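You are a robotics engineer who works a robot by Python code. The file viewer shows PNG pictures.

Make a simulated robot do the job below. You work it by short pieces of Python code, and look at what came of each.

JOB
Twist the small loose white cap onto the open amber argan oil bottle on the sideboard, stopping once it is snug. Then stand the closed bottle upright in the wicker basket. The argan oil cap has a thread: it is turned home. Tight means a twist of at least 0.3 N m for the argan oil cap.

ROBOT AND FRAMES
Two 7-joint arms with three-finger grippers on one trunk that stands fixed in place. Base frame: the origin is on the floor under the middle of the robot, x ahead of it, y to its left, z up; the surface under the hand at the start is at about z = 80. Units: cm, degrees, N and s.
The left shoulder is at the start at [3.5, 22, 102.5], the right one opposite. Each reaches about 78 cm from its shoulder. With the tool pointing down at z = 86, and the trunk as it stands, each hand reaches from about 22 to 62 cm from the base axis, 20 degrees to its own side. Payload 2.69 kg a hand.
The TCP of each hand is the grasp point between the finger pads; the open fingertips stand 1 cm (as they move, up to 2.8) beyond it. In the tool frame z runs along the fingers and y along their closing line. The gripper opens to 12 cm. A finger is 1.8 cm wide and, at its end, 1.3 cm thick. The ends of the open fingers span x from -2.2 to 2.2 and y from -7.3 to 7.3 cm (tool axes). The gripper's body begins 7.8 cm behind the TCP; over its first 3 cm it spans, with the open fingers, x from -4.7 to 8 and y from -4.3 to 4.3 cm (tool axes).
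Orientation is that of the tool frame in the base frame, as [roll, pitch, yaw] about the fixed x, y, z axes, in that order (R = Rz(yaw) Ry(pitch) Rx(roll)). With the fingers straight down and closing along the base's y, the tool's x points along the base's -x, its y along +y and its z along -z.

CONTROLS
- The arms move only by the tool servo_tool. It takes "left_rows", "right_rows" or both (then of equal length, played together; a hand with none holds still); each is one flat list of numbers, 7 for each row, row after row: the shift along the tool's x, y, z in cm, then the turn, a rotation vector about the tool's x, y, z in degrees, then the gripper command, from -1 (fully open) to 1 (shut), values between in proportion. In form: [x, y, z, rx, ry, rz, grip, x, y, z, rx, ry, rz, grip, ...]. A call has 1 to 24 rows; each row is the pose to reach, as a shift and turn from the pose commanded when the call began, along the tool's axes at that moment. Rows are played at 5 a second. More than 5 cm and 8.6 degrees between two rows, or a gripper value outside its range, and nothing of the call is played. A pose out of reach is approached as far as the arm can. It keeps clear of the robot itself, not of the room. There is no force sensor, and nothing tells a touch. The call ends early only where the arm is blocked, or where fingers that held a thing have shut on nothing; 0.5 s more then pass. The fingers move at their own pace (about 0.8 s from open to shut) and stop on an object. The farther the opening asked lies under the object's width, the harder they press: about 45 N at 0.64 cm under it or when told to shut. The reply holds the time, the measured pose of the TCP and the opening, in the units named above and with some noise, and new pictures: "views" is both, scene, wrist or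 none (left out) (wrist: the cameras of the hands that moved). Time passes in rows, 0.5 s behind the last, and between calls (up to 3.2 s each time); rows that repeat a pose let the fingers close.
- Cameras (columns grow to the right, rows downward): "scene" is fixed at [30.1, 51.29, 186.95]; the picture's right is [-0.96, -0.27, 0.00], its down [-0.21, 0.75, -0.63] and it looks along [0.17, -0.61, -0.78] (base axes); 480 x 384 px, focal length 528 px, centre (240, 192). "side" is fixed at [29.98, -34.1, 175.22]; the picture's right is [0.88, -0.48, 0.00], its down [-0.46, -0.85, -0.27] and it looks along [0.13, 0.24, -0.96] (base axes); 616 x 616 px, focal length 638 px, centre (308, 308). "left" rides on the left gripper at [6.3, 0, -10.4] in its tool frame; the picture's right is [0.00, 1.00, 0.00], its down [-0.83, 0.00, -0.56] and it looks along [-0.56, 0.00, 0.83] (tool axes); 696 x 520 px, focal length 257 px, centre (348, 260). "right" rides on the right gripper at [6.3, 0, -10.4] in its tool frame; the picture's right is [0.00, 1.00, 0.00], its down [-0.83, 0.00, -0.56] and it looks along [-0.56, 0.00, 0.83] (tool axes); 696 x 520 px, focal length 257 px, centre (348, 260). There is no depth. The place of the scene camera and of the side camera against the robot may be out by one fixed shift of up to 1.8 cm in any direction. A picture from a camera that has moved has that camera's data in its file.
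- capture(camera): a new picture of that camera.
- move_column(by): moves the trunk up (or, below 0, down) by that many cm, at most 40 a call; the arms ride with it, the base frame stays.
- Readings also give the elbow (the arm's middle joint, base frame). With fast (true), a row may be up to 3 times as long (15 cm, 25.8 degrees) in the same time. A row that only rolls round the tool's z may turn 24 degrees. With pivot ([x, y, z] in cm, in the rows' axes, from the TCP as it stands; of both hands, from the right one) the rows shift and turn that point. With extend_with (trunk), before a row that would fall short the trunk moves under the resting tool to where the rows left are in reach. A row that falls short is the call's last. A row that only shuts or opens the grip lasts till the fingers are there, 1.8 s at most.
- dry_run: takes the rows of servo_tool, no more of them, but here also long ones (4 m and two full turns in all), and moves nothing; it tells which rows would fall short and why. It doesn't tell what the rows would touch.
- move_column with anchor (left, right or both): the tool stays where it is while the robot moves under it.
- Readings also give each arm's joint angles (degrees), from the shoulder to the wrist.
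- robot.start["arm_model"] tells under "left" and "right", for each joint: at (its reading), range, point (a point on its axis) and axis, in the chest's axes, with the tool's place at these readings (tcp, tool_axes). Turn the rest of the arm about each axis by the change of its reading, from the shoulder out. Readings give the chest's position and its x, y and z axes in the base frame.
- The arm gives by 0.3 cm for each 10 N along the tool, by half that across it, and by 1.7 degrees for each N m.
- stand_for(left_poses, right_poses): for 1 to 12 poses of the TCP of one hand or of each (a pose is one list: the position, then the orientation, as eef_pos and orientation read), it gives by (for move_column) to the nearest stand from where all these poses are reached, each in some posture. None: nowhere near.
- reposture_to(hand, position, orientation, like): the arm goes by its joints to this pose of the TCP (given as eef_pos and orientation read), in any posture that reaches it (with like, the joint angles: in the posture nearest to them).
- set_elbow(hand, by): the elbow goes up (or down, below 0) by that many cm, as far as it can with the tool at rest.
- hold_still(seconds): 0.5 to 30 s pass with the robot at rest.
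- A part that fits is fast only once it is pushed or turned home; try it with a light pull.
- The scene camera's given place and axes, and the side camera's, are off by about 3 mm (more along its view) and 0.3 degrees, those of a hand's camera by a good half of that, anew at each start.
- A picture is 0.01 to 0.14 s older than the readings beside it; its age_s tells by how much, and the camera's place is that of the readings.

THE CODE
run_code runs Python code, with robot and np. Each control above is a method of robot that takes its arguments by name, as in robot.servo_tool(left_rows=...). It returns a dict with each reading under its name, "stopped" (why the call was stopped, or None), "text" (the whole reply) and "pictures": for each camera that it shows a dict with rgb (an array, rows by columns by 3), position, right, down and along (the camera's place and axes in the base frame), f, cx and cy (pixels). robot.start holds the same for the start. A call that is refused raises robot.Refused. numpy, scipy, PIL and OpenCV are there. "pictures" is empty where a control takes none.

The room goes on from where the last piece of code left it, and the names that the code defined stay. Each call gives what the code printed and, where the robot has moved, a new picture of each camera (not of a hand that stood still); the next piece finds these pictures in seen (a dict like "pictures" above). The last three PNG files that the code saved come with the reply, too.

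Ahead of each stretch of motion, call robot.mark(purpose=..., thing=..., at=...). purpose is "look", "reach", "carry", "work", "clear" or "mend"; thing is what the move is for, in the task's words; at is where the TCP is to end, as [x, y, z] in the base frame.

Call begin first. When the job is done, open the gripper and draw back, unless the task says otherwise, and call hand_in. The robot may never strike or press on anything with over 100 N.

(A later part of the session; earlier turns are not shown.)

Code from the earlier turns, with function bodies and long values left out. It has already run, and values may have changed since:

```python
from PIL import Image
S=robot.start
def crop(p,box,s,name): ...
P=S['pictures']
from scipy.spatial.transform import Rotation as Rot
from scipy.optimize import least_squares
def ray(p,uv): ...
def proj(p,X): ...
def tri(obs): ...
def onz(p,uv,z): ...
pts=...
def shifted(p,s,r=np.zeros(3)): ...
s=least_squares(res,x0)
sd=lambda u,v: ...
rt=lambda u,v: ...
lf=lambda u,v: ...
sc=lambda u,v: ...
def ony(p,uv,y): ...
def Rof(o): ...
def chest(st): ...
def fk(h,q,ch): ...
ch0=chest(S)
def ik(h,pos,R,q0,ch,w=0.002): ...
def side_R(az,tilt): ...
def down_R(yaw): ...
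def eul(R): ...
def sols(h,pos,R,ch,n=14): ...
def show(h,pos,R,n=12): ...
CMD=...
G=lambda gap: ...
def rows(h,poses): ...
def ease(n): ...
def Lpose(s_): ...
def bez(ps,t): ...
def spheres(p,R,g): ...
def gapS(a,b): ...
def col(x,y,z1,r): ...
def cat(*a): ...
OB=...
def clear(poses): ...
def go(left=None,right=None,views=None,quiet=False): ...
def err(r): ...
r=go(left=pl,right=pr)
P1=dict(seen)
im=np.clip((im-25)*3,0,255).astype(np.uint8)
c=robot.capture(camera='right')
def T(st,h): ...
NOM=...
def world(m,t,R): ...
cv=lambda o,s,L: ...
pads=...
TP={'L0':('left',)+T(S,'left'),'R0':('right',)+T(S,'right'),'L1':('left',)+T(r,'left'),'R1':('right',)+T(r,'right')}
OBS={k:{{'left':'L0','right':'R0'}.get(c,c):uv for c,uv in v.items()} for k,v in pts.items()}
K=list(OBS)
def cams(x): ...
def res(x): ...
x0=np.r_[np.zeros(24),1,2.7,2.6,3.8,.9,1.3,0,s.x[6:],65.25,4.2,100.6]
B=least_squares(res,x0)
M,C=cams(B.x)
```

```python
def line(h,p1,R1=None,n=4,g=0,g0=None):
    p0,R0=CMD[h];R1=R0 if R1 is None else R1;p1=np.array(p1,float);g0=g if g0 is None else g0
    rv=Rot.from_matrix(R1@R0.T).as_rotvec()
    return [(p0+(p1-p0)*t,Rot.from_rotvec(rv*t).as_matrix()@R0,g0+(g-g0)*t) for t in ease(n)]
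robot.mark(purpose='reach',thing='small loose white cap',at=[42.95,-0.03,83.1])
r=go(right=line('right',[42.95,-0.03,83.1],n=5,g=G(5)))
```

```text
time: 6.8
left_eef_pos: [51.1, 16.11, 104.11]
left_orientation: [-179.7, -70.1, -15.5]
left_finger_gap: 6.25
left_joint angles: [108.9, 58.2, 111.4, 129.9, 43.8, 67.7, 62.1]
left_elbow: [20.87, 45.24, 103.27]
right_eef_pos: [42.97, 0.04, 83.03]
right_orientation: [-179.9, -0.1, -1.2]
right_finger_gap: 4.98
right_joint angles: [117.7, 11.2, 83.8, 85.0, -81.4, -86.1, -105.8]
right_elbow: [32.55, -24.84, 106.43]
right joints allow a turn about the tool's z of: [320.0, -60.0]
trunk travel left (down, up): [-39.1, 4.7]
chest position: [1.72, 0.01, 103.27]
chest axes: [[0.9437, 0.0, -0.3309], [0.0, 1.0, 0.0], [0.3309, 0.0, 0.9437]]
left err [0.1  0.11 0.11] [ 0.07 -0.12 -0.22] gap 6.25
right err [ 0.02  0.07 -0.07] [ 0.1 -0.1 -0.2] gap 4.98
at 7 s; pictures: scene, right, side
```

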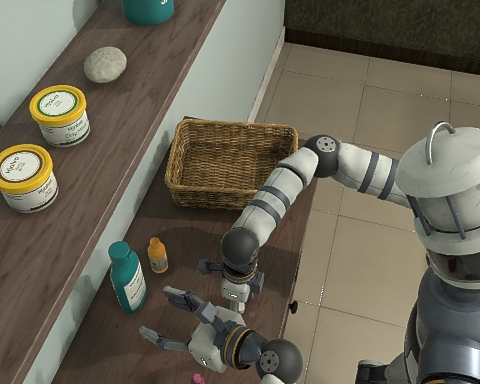

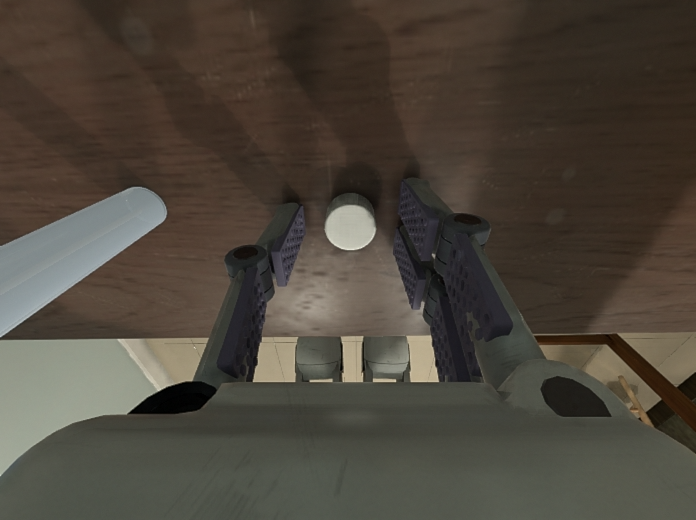

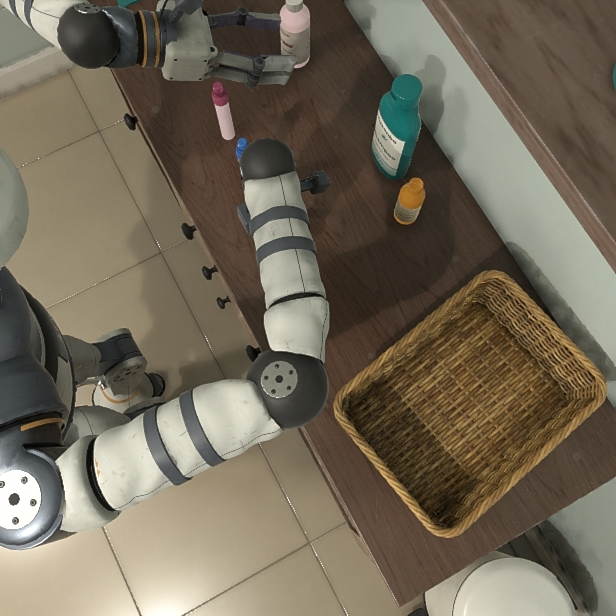

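```python
from PIL import ImageDraw
P2=dict(seen);r2=r
def circ(c,rad,R=np.eye(3),n=48):
    a=np.linspace(0,2*np.pi,n);return np.array(c)+rad*(np.outer(np.cos(a),R[:,0])+np.outer(np.sin(a),R[:,1]))
def over(pic,cam,box,s,curves,name,gain=1):
    im=Image.fromarray(np.clip(np.asarray(pic['rgb']).astype(float)*gain,0,255).astype(np.uint8)).crop(box);im=im.resize((im.width*s,im.height*s),Image.BICUBIC);d=ImageDraw.Draw(im)
    for cu,colr in zip(curves,['red','cyan','yellow','lime','magenta','blue']):
        for u,v in (proj(cam,cu)-box[:2])*s: d.ellipse([u-1.2,v-1.2,u+1.2,v+1.2],fill=colr)
    im.save(name)
cam=world(M['right'],*T(r,'right'))
over(P2['right'],cam,(270,160,440,320),6,[circ([43,-.03,81.4],1.34),circ([43,-.03,79.95],1.34)],'a.png',1.3)
```

```text
at 7 s; pictures: a.png
```

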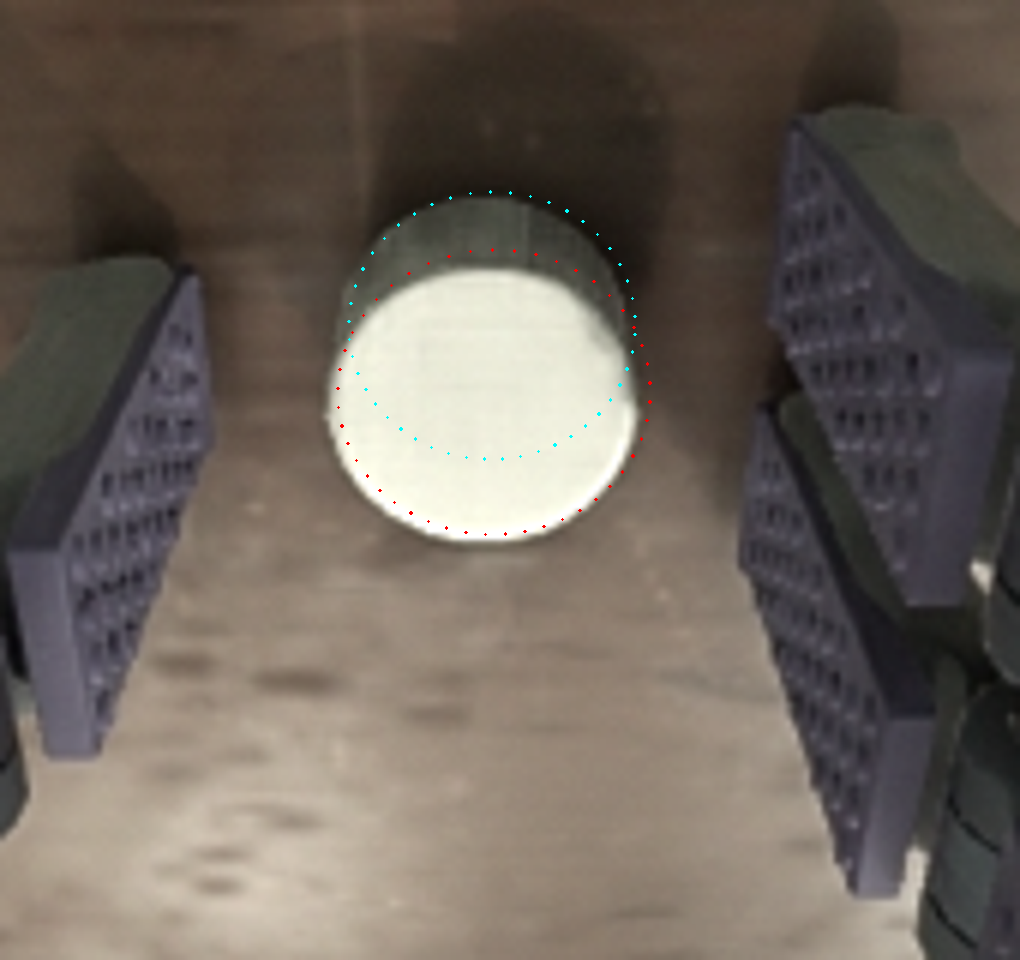

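```python
gR=G(2.2)
robot.mark(purpose='reach',thing='small loose white cap',at=[42.97,0.0,83.1])
pc=np.array([42.97,0.0,83.1]);Rc=CMD['right'][1]
r=go(right=[(pc,Rc,G(3.6)),(pc,Rc,gR)],views='wrist')
P3=r['pictures'];r3=r
over(P3['right'],M['right'],(270,160,440,320),6,[circ([0,0,1.4],1.33),circ([0,0,3.08],1.33)],'a.png',1.3)
```

```text
time: 8.3
left_eef_pos: [51.1, 16.11, 104.1]
left_orientation: [-179.7, -70.1, -15.4]
left_finger_gap: 6.25
left_joint angles: [108.9, 58.2, 111.4, 129.9, 43.8, 67.7, 62.1]
left_elbow: [20.87, 45.24, 103.27]
right_eef_pos: [42.97, 0.05, 83.03]
right_orientation: [-179.9, -0.1, -1.2]
right_finger_gap: 2.58
right_joint angles: [117.7, 11.2, 83.7, 85.0, -81.4, -86.1, -105.8]
right_elbow: [32.55, -24.84, 106.43]
right joints allow a turn about the tool's z of: [320.0, -60.0]
trunk travel left (down, up): [-39.1, 4.7]
chest position: [1.72, 0.01, 103.27]
chest axes: [[0.9437, 0.0, -0.3309], [0.0, 1.0, 0.0], [0.3309, 0.0, 0.9437]]
left err [0.1  0.11 0.1 ] [ 0.07 -0.12 -0.12] gap 6.25
right err [ 0.    0.05 -0.07] [ 0.1 -0.1 -0.2] gap 2.58
at 8 s; pictures: scene, right, side, a.png
```

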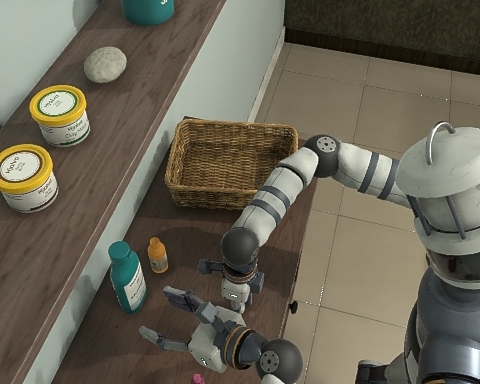

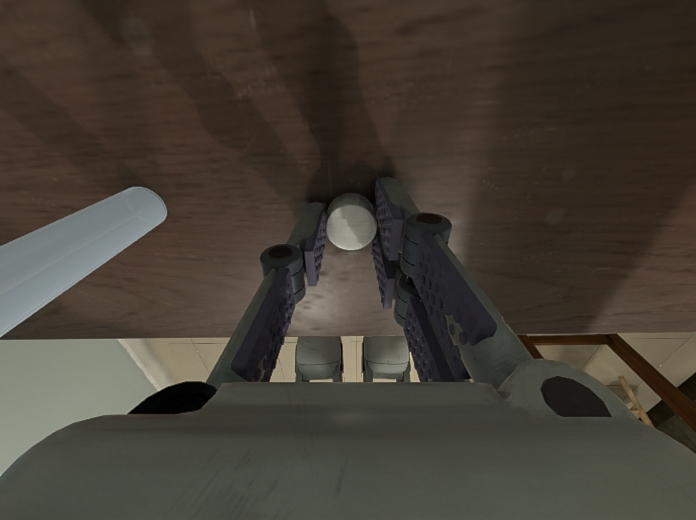

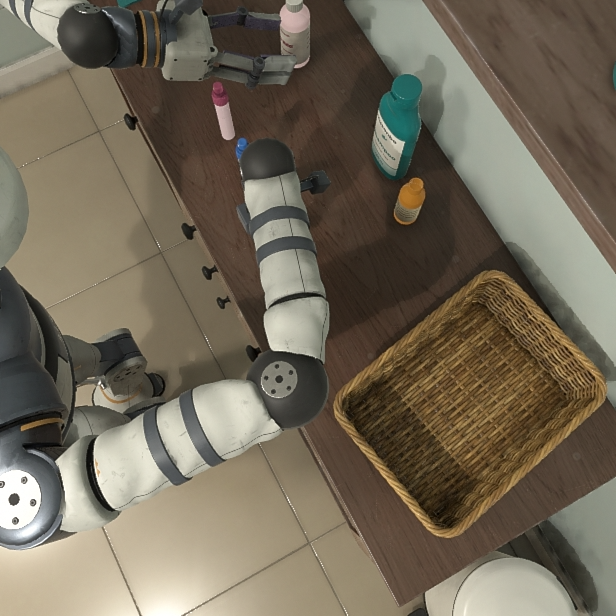

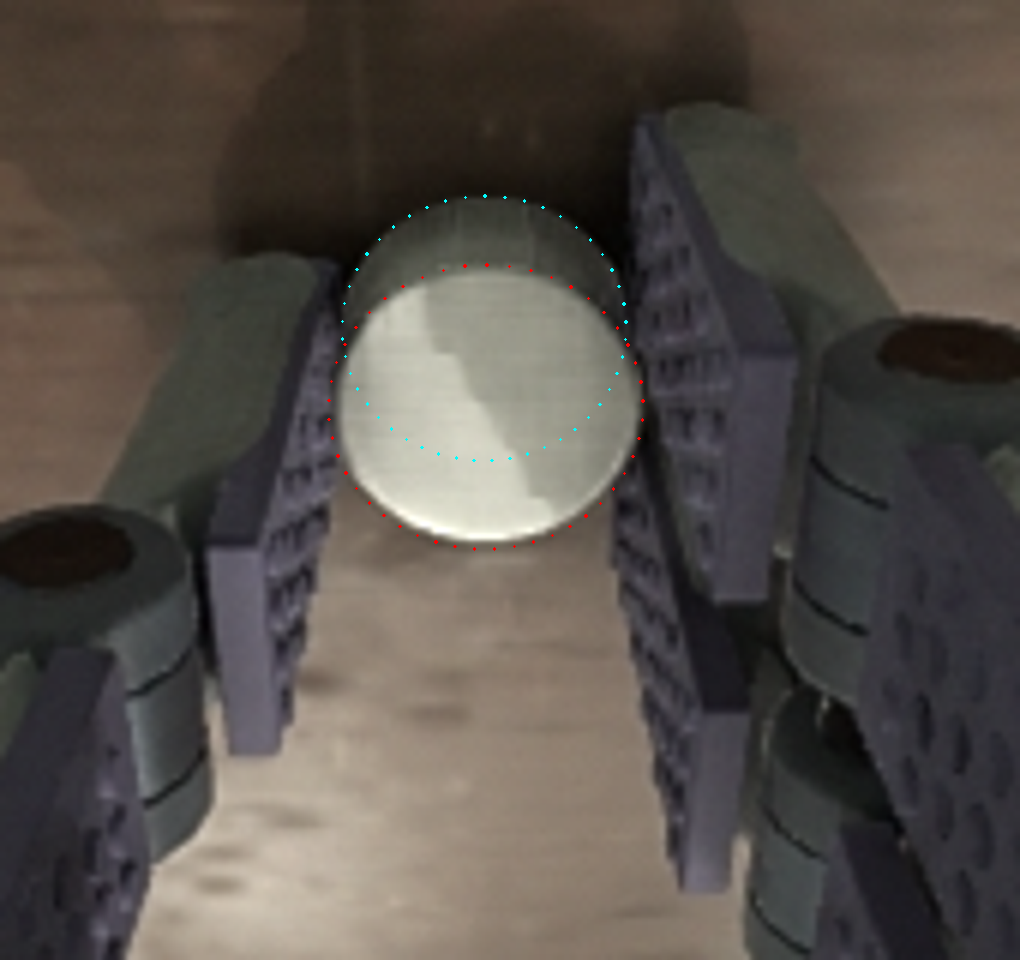

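```python
RLg=side_R(3,15);BOT=np.array([63.4,-5.42,84.8])
graspL=BOT-RLg[:,2]*0.7;preL=graspL-RLg[:,2]*7.5
print(graspL,preL)
n=20;ts=ease(n);gLo=G(6.2)
def turn(R0,R1,t): return Rot.from_rotvec(Rot.from_matrix(R1@R0.T).as_rotvec()*t).as_matrix()@R0
waitR=np.array([49,-18.5,101.])
tR=np.r_[ease(12),np.ones(n-12)];tL=np.r_[np.zeros(4),ease(n-4)]
pr=[(bez([CMD['right'][0],[43,0,94],[46,-11,101],waitR],t),turn(CMD['right'][1],down_R(28),t),gR) for t in tR]
pl=[(bez([CMD['left'][0],[52,4,105],[52,-5.8,100],preL],t),turn(CMD['left'][1],RLg,t),gLo) for t in tL]
print([round(float(gapS(spheres(*a),spheres(*b))),1) for a,b in zip(pl,pr)])
print(clear(pl),clear(pr))
def armS(h,q):
    ps=fk(h,q,ch0)[2];t=np.linspace(0,1,10)[:,None]
    return np.vstack([ps[3]+(ps[5]-ps[3])*t,ps[1]+(ps[3]-ps[1])*t]),np.r_[4.5,np.full(9,3.7),np.full(10,4.5)]
q=np.array(r['left_joint angles']);qq=np.array(r['right_joint angles'])
for (p,R,g),b in list(zip(pl,pr))[3::2]+[((graspL,RLg,gLo),pr[-1])]:
    q,e=ik('left',p,R,q,ch0,w=.01);qq,_=ik('right',b[0],b[1],qq,ch0,w=.01)
    print(q.round(),round(e,2),fk('left',q,ch0)[2][3].round(),{k:round(float(gapS(armS('left',q),OB[k])),1) for k in('blue','pink')},round(gapS(cat(armS('left',q),spheres(p,R,g)),armS('right',qq)),1))
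print(clear([(graspL,RLg,gLo)]))
print(robot.dry_run(right_rows=rows('right',pr),left_rows=rows('left',pl))['text'])
```

```text
[62.72 -5.46 84.98] [55.49 -5.83 86.92]
[8.1, 8.3, 8.9, 9.6, 9.8, 10.2, 10.7, 11.2, 11.6, 11.7, 11.2, 10.4, 8.9, 8.0, 7.1, 6.9, 7.1, 7.3, 7.4, 7.4]
{'blue': 7.8, 'pink': 8.4, 'shampoo': 6.1, 'basket': 11.0} {'blue': 5.8, 'pink': 15.4, 'shampoo': 10.4, 'basket': 8.1}
[109.  58. 111. 130.  43.  68.  63.] 0.0 [ 21.  45. 104.] {'blue': 20.1, 'pink': 18.0} 12.3
[110.  51. 110. 129.  39.  75.  67.] 0.01 [ 24.  43. 104.] {'blue': 18.8, 'pink': 17.7} 15.1
[111.  41. 107. 127.  34.  82.  72.] 0.01 [ 27.  39. 104.] {'blue': 17.5, 'pink': 16.5} 17.0
[111.  30. 104. 123.  28.  89.  77.] 0.01 [ 30.  34. 104.] {'blue': 15.5, 'pink': 14.5} 17.8
[109.  20. 100. 117.  22.  94.  82.] 0.01 [ 32.  29. 103.] {'blue': 13.0, 'pink': 12.1} 17.6
[107.  12.  95. 110.  16.  96.  86.] 0.01 [ 33.  25. 102.] {'blue': 10.4, 'pink': 9.6} 16.5
[103.   7.  91. 103.  10.  96.  90.] 0.0 [ 33.  23. 100.] {'blue': 8.1, 'pink': 7.9} 17.5
[99.  3. 87. 96.  6. 94. 94.] 0.0 [32. 21. 97.] {'blue': 6.7, 'pink': 7.2} 19.8
[96.  1. 84. 91.  2. 92. 96.] 0.0 [32. 20. 96.] {'blue': 6.0, 'pink': 7.1} 22.3
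[96. -2. 84. 71.  2. 76. 96.] 0.01 [32. 18. 96.] {'blue': 3.5, 'pink': 7.5} 24.8
{'blue': 12.5, 'pink': 22.1, 'shampoo': 0.9, 'basket': 10.3}
every row is in reach
at 8 s; pictures: scene, side
```

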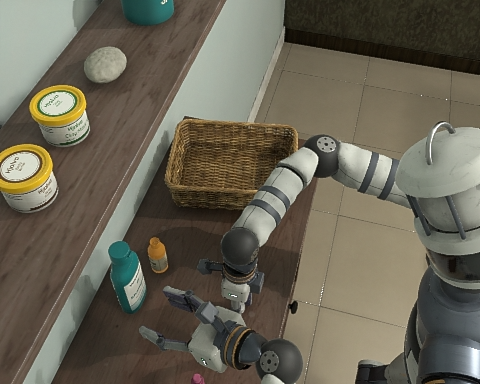

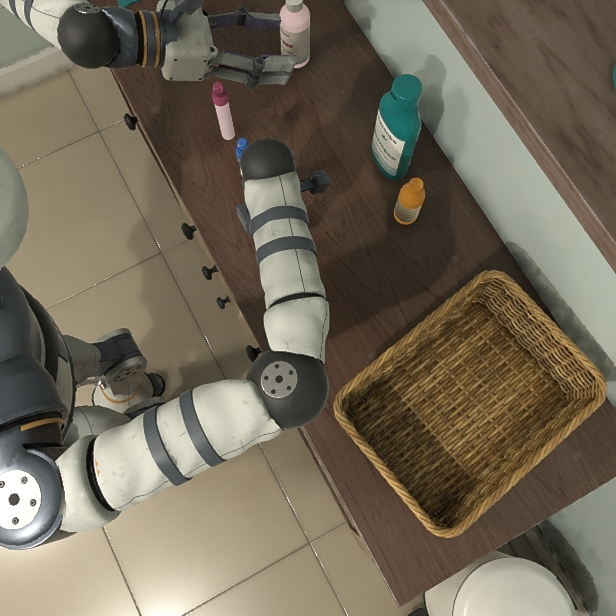

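```python
robot.mark(purpose='reach',thing='open amber argan oil bottle',at=[float(v) for v in preL])
r=go(left=pl,right=pr)
```

```text
time: 12.7
left_eef_pos: [55.66, -5.75, 87.2]
left_orientation: [-179.8, -75.2, 2.7]
left_finger_gap: 6.25
left_joint angles: [96.4, 1.3, 84.4, 90.8, 2.1, 92.0, 96.2]
left_elbow: [32.2, 19.66, 95.87]
right_eef_pos: [48.88, -18.48, 100.89]
right_orientation: [-179.9, 0.0, 27.9]
right_finger_gap: 2.58
right_joint angles: [136.5, 27.8, 84.3, 66.8, -70.4, -105.9, -167.4]
right_elbow: [27.52, -33.03, 114.79]
left joints allow a turn about the tool's z of: [180.0, -120.0]
right joints allow a turn about the tool's z of: [360.0, 0.0]
trunk travel left (down, up): [-39.1, 4.7]
chest position: [1.5, -0.08, 103.33]
chest axes: [[0.9445, 0.0, -0.3286], [0.0, 1.0, 0.0001], [0.3286, -0.0001, 0.9445]]
left err [0.17 0.08 0.28] [ 0.06 -0.2  -0.11] gap 6.25
right err [-0.12  0.02 -0.11] [ 0.09  0.05 -0.1 ] gap 2.58
at 13 s; pictures: scene, right, left, side
```

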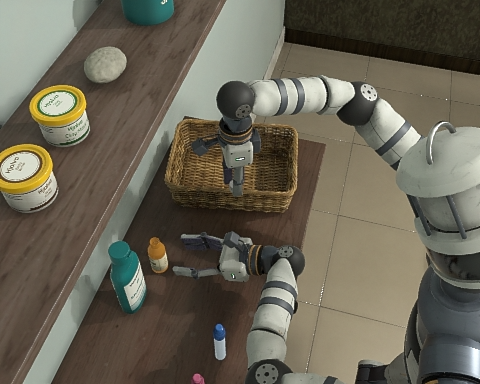

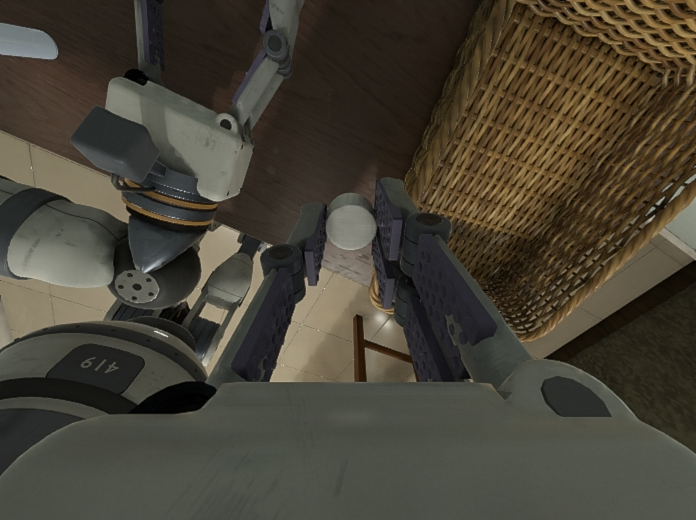

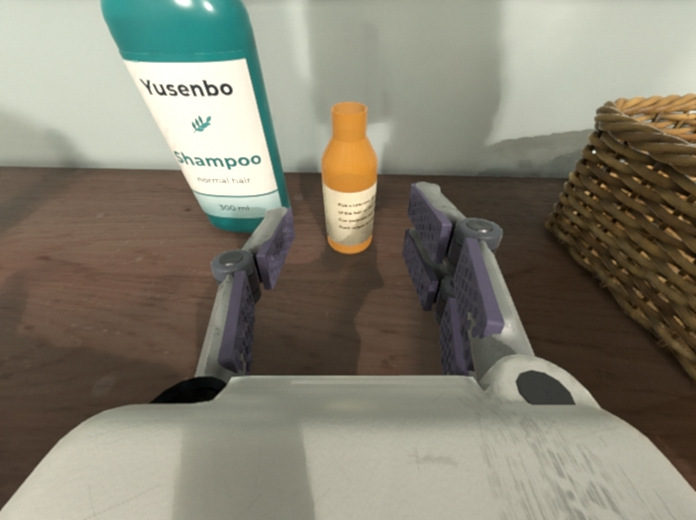

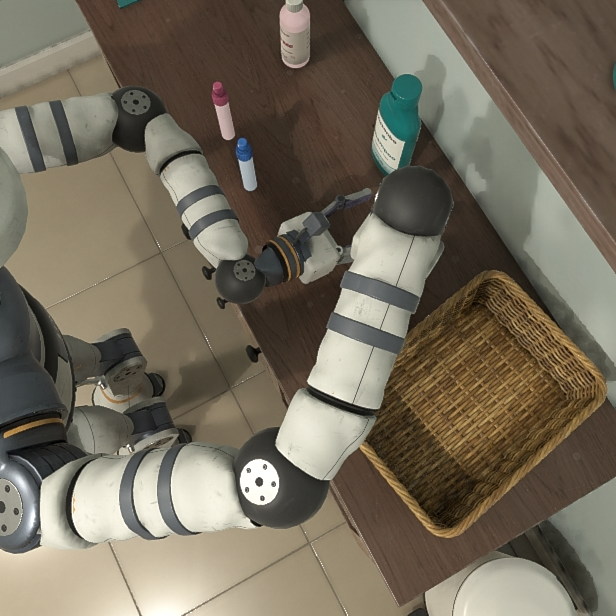

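```python
P4=dict(seen);r4=r
cam=world(M['left'],*T(r,'left'))
b=np.array([63.42,-5.44])
over(P4['left'],cam,(270,85,430,265),6,[circ([*b,90.54],1.05),circ([*b,79.95],1.95),circ([*b,87],1.95)],'a.png')
print(onz(cam,(250,232),80),onz(cam,(286,218),80),onz(cam,(349.5,253),80))
```

```text
[63.99  3.8  80.  ] [66.13  0.92 80.  ] [61.79 -5.43 80.  ]
at 13 s; pictures: a.png
```

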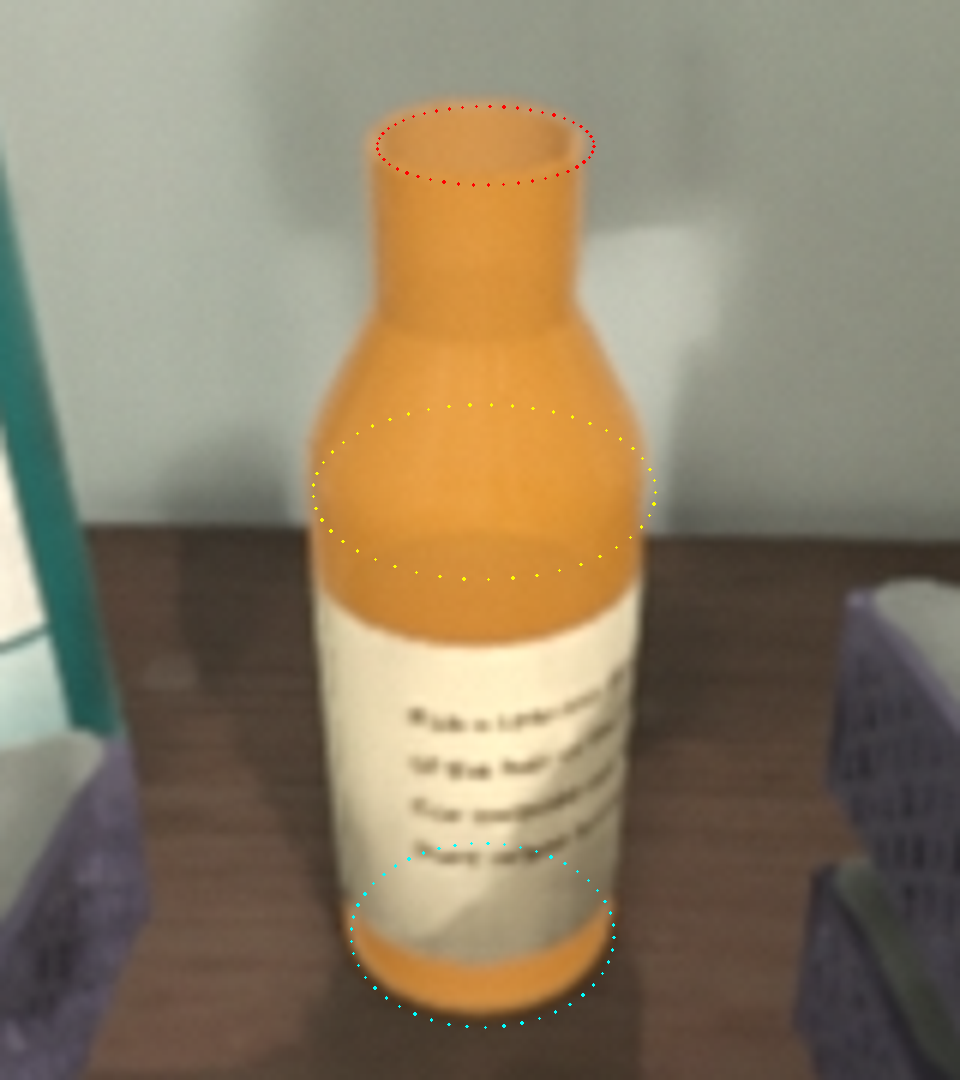

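```python
BOT=np.array([63.5,-5.37,84.7])
graspL=BOT-RLg[:,2]*0.6-np.array([0.15,0.07,0.25])
robot.mark(purpose='reach',thing='open amber argan oil bottle',at=[float(v) for v in graspL])
gL=G(3.0)
ps=line('left',graspL,n=7,g=G(5.8),g0=gLo)+[(graspL,RLg,G(g)) for g in(5.1,4.4,3.7,3.0)]
r=go(left=ps)
```

```text
time: 16.4
left_eef_pos: [62.88, -5.51, 84.7]
left_orientation: [-179.7, -75.1, 2.6]
left_finger_gap: 3.71
left_joint angles: [95.5, -2.3, 83.9, 69.9, 1.7, 74.9, 96.3]
left_elbow: [31.66, 18.26, 95.35]
right_eef_pos: [48.88, -18.48, 100.88]
right_orientation: [-179.9, 0.0, 27.9]
right_finger_gap: 2.58
right_joint angles: [136.4, 27.8, 84.3, 66.8, -70.4, -105.9, -167.4]
right_elbow: [27.52, -33.03, 114.79]
left joints allow a turn about the tool's z of: [190.0, -110.0]
trunk travel left (down, up): [-39.1, 4.7]
chest position: [1.5, -0.07, 103.33]
chest axes: [[0.9445, 0.0, -0.3286], [0.0, 1.0, 0.0], [0.3286, 0.0, 0.9445]]
left err [ 0.11 -0.04  0.09] [ 0.08 -0.1  -0.11] gap 3.71
right err [-0.12  0.02 -0.12] [ 0.09  0.05 -0.1 ] gap 2.58
at 16 s; pictures: scene, left, side
```

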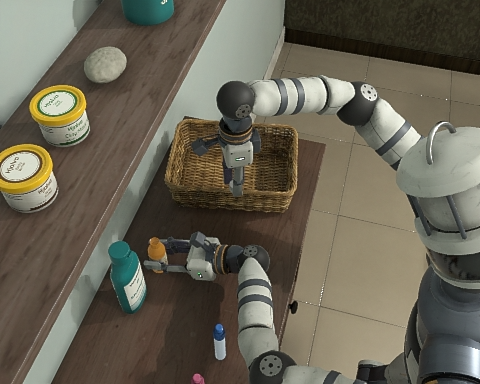

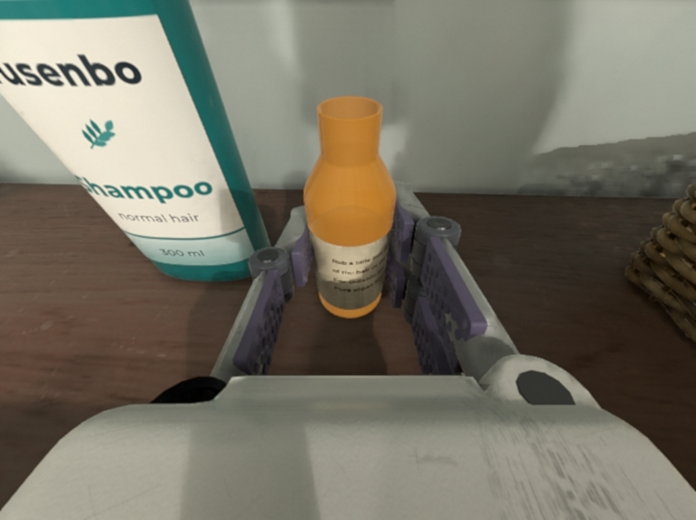

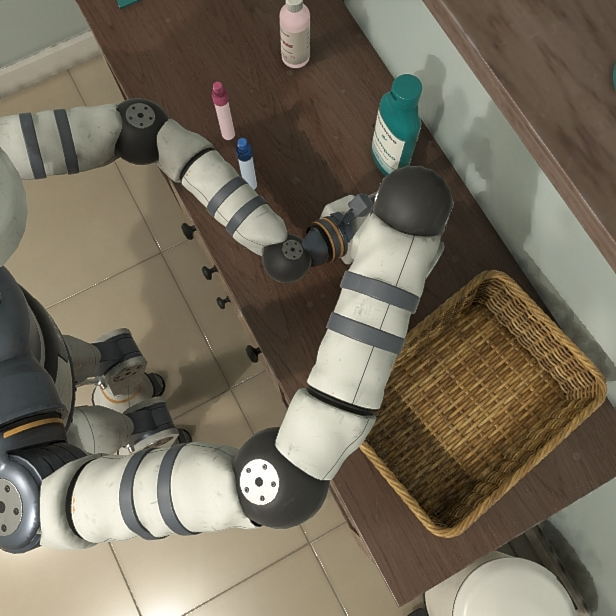

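```python
P5=dict(seen);r5=r
cam5=world(M['left'],*T(r5,'left'));cam4=world(M['left'],*T(r4,'left'))
b=np.array([63.5,-5.4])
over(P5['left'],cam5,(270,85,430,330),5,[circ([*b,90.54],1.05),circ([*b,79.95],1.9),circ([*b,88.7],1.05),circ([*b,86.1],1.92)],'a.png')
```

```text
at 16 s; pictures: a.png
```

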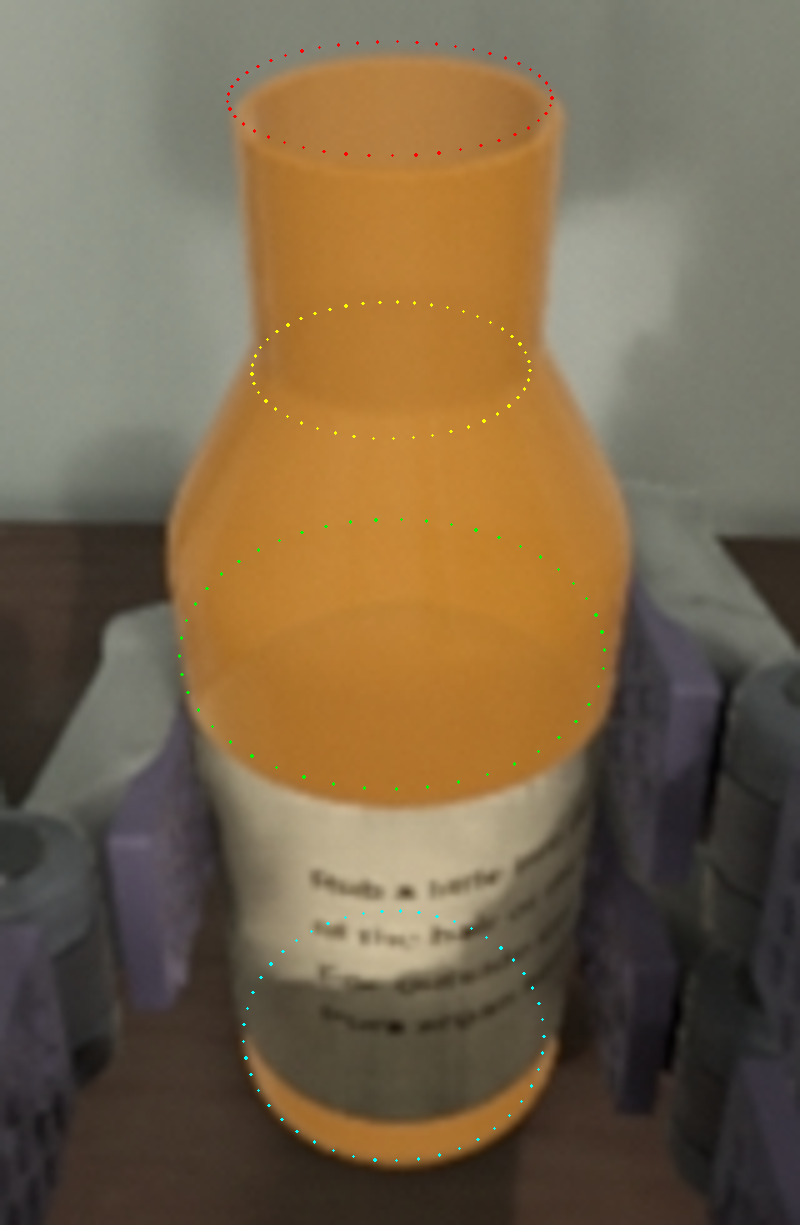

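```python
mo,e_=tri([(cam4,(270+477/6,85+141/6)),(cam5,(270+400/5,85+113/5)),(C['side'],pts['mouth']['side']),(C['scene'],pts['mouth']['scene'])]);print(mo,e_)
t5,R5=T(r5,'left');mouthL=R5.T@(onz(cam5,(270+400/5,85+109/5),90.49)-t5);print(mouthL,t5+R5@mouthL)
W=np.array([50.5,-10.]);RLw=side_R(-20,15)
workL=np.r_[W-(RLw@mouthL)[:2]-[0.1,0],graspL[2]-0.05]
aboveR=np.r_[W+[0.05,0],95.2]
n=18
tL=np.r_[ease(14),np.ones(n-14)];tR=np.r_[np.zeros(7),ease(n-7)]
pl=[(bez([graspL,graspL+[-1,0,2.2],workL+[1,0,2.2],workL],t),turn(RLg,RLw,t),gL) for t in tL]
pr=[(bez([waitR,[50.5,-10.3,100.5],aboveR],t),turn(CMD['right'][1],down_R(33),t),gR) for t in tR]
gs=[round(float(gapS(spheres(*a),spheres(*b))),1) for a,b in zip(pl,pr)];print(gs,clear(pl),clear(pr))
d=robot.dry_run(right_rows=rows('right',pr),left_rows=rows('left',pl))['text'];print(d)
if d.startswith('every') and min(gs)>2:
    robot.mark(purpose='carry',thing='open amber argan oil bottle',at=[float(v) for v in workL])
    r=go(left=pl,right=pr)
```

```text
[63.46 -5.43 90.51] [array([1.3, 0.8]), array([-1.2, -2.4]), array([-0.,  0.]), array([-0. ,  0.2])]
[ 5.73 -0.02 -1.  ] [63.39 -5.47 90.49]
[9.4, 9.2, 8.9, 8.5, 8.1, 7.7, 7.4, 6.6, 5.9, 5.5, 5.4, 5.3, 5.3, 5.2, 5.0, 4.9, 4.8, 4.6] {'blue': 11.2, 'pink': 21.0, 'shampoo': 2.5, 'basket': 10.1} {'blue': 17.9, 'pink': 27.0, 'shampoo': 10.3, 'basket': 8.1}
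every row is in reach
time: 20.8
left_eef_pos: [50.06, -9.87, 84.61]
left_orientation: [-180.0, -75.1, -19.9]
left_finger_gap: 3.71
left_joint angles: [95.3, 9.2, 78.8, 106.2, -3.6, 78.0, 96.0]
left_elbow: [31.51, 23.9, 95.03]
right_eef_pos: [50.43, -9.89, 95.16]
right_orientation: [-179.8, 0.1, 32.8]
right_finger_gap: 2.58
right_joint angles: [128.7, 16.4, 85.2, 63.3, -73.4, -99.1, -165.4]
right_elbow: [30.37, -27.37, 112.28]
left joints allow a turn about the tool's z of: [150.0, -140.0]
right joints allow a turn about the tool's z of: [360.0, 0.0]
trunk travel left (down, up): [-39.1, 4.7]
chest position: [1.59, 0.01, 103.26]
chest axes: [[0.9451, 0.0, -0.3266], [0.0, 1.0, 0.0], [0.3266, 0.0, 0.9451]]
left err [ 0.15 -0.03  0.05] [-0.03 -0.09  0.1 ] gap 3.71
right err [-0.12  0.11 -0.04] [ 0.11  0.19 -0.2 ] gap 2.58
at 21 s; pictures: scene, right, left, side
```

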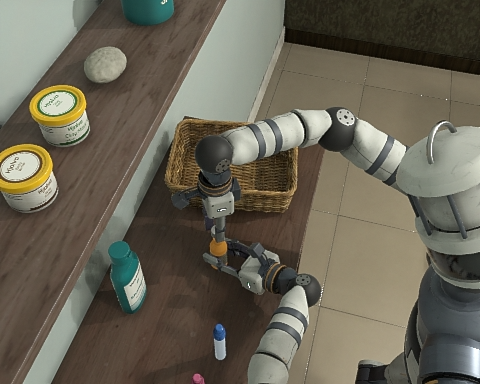

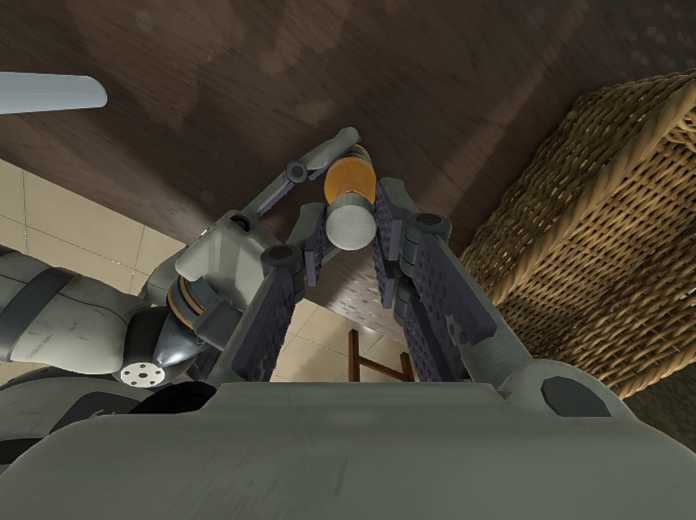

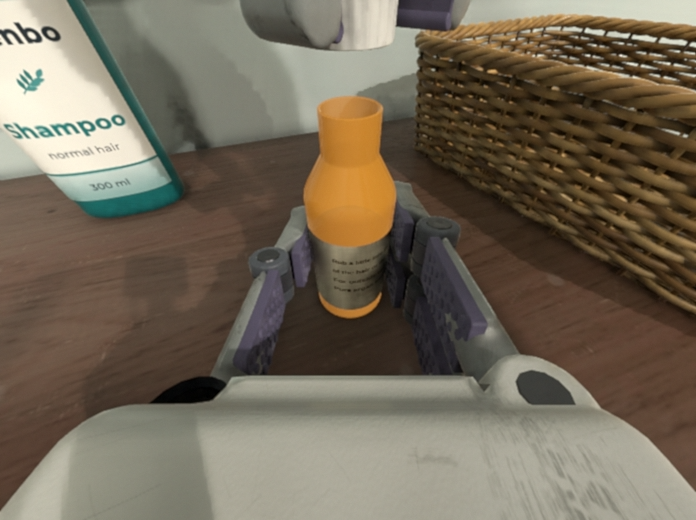

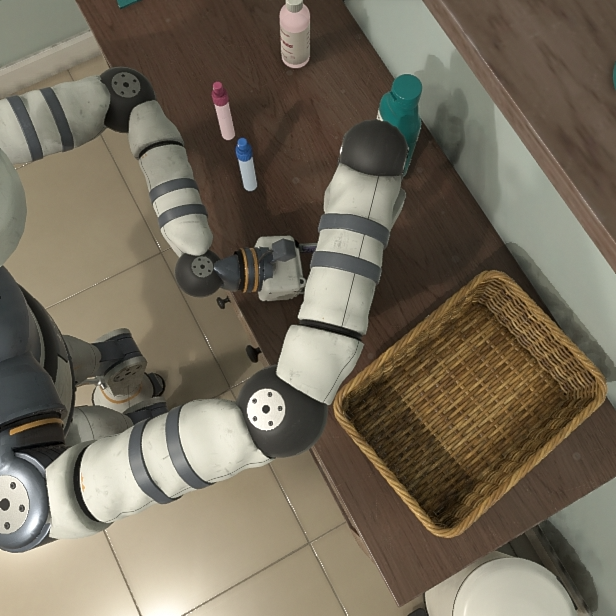

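```python
P6=dict(seen);r6=r
def views(r,Pk,dc=np.zeros(3),db=np.zeros(3)):
    tl,Rl=T(r,'left');tr,Rr=T(r,'right');cl=world(M['left'],tl,Rl);cr=world(M['right'],tr,Rr)
    m=tl+Rl@mouthL;cb=tr+Rr@[0,0,3.08];ct=tr+Rr@[0,0,1.4];print('mouth',m,'cap bottom',cb)
    over(Pk['left'],cl,(230,0,480,200),5,[circ(m,1.05),circ(cb+dc,1.33),circ(ct+dc,1.33),circ(m-[0,0,1.55],1.05)],'a.png')
    m=m+db
    over(Pk['right'],cr,(295,115,415,260),8,[circ(m,1.05),circ(cb,1.33),circ(ct,1.33),circ(m-[0,0,1.55],1.05),circ(m-[0,0,3.3],1.93),circ(m-[0,0,4.5],1.93)],'b.png',1.3)
    return cl,cr
cl,cr=views(r6,P6)
```

```text
mouth [ 50.54 -10.02  90.4 ] cap bottom [50.42 -9.88 92.08]
at 21 s; pictures: a.png, b.png
```

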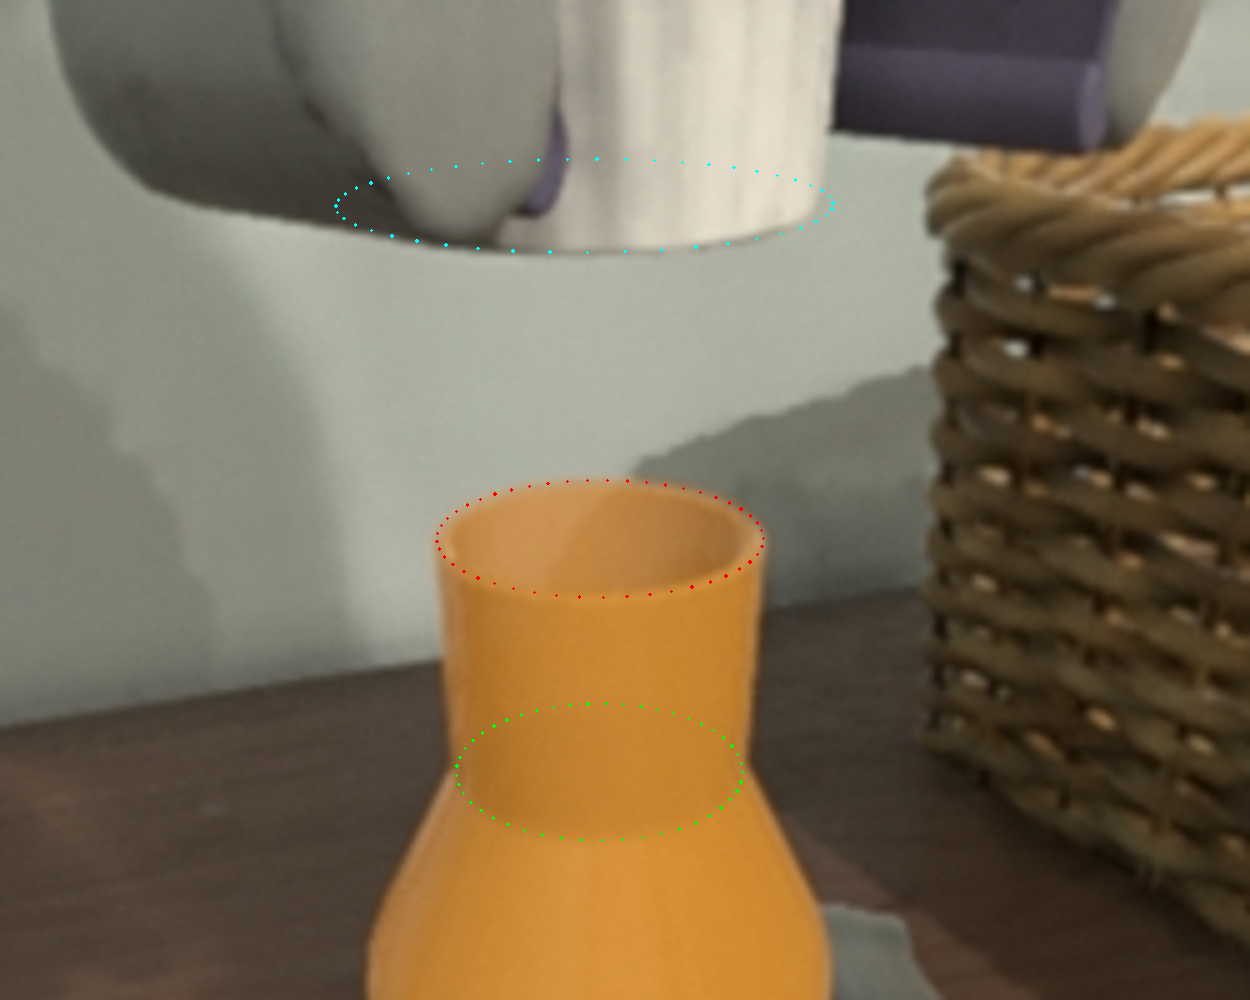

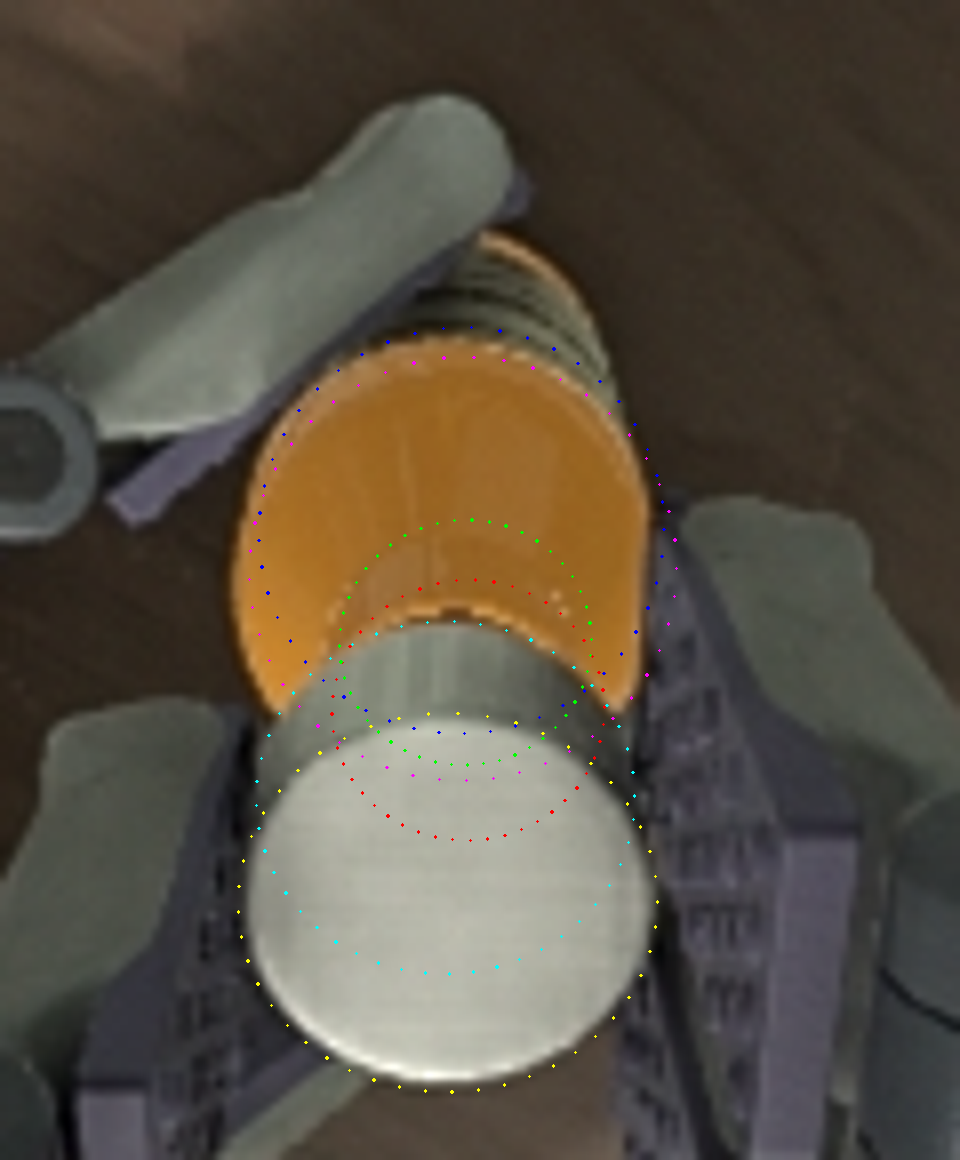

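```python
xy=CMD['right'][0][:2]+[-0.04,-0.11];Rc=CMD['right'][1]
robot.mark(purpose='carry',thing='small loose white cap',at=[float(xy[0]),float(xy[1]),92.55])
r=go(right=[(np.r_[xy,z],Rc,gR) for z in(94.7,94.1,93.6,93.2,92.85,92.55)],views='both')
r7=r;P7=dict(r['pictures']);P7['left']=robot.capture(camera='left')['pictures']['left']
_=views(r7,P7)
```

```text
time: 22.1
left_eef_pos: [50.08, -9.85, 84.61]
left_orientation: [179.9, -75.1, -19.8]
left_finger_gap: 3.71
left_joint angles: [95.4, 9.2, 78.8, 106.2, -3.5, 78.0, 96.0]
left_elbow: [31.51, 23.9, 95.03]
right_eef_pos: [50.34, -9.98, 92.77]
right_orientation: [-179.8, 0.0, 32.8]
right_finger_gap: 2.58
right_joint angles: [126.9, 17.9, 83.7, 66.6, -74.1, -96.0, -164.1]
right_elbow: [30.72, -28.44, 111.05]
right joints allow a turn about the tool's z of: [360.0, -10.0]
trunk travel left (down, up): [-39.1, 4.7]
chest position: [1.59, 0.01, 103.26]
chest axes: [[0.9451, 0.0, -0.3267], [0.0, 1.0, 0.0], [0.3267, 0.0, 0.9451]]
left err [ 0.17 -0.01  0.05] [-0.06 -0.09  0.1 ] gap 3.71
right err [-0.17  0.13  0.22] [ 0.17  0.11 -0.2 ] gap 2.58
mouth [ 50.56 -10.    90.4 ] cap bottom [50.33 -9.97 89.69]
at 22 s; pictures: scene, right, side, a.png, b.png
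```

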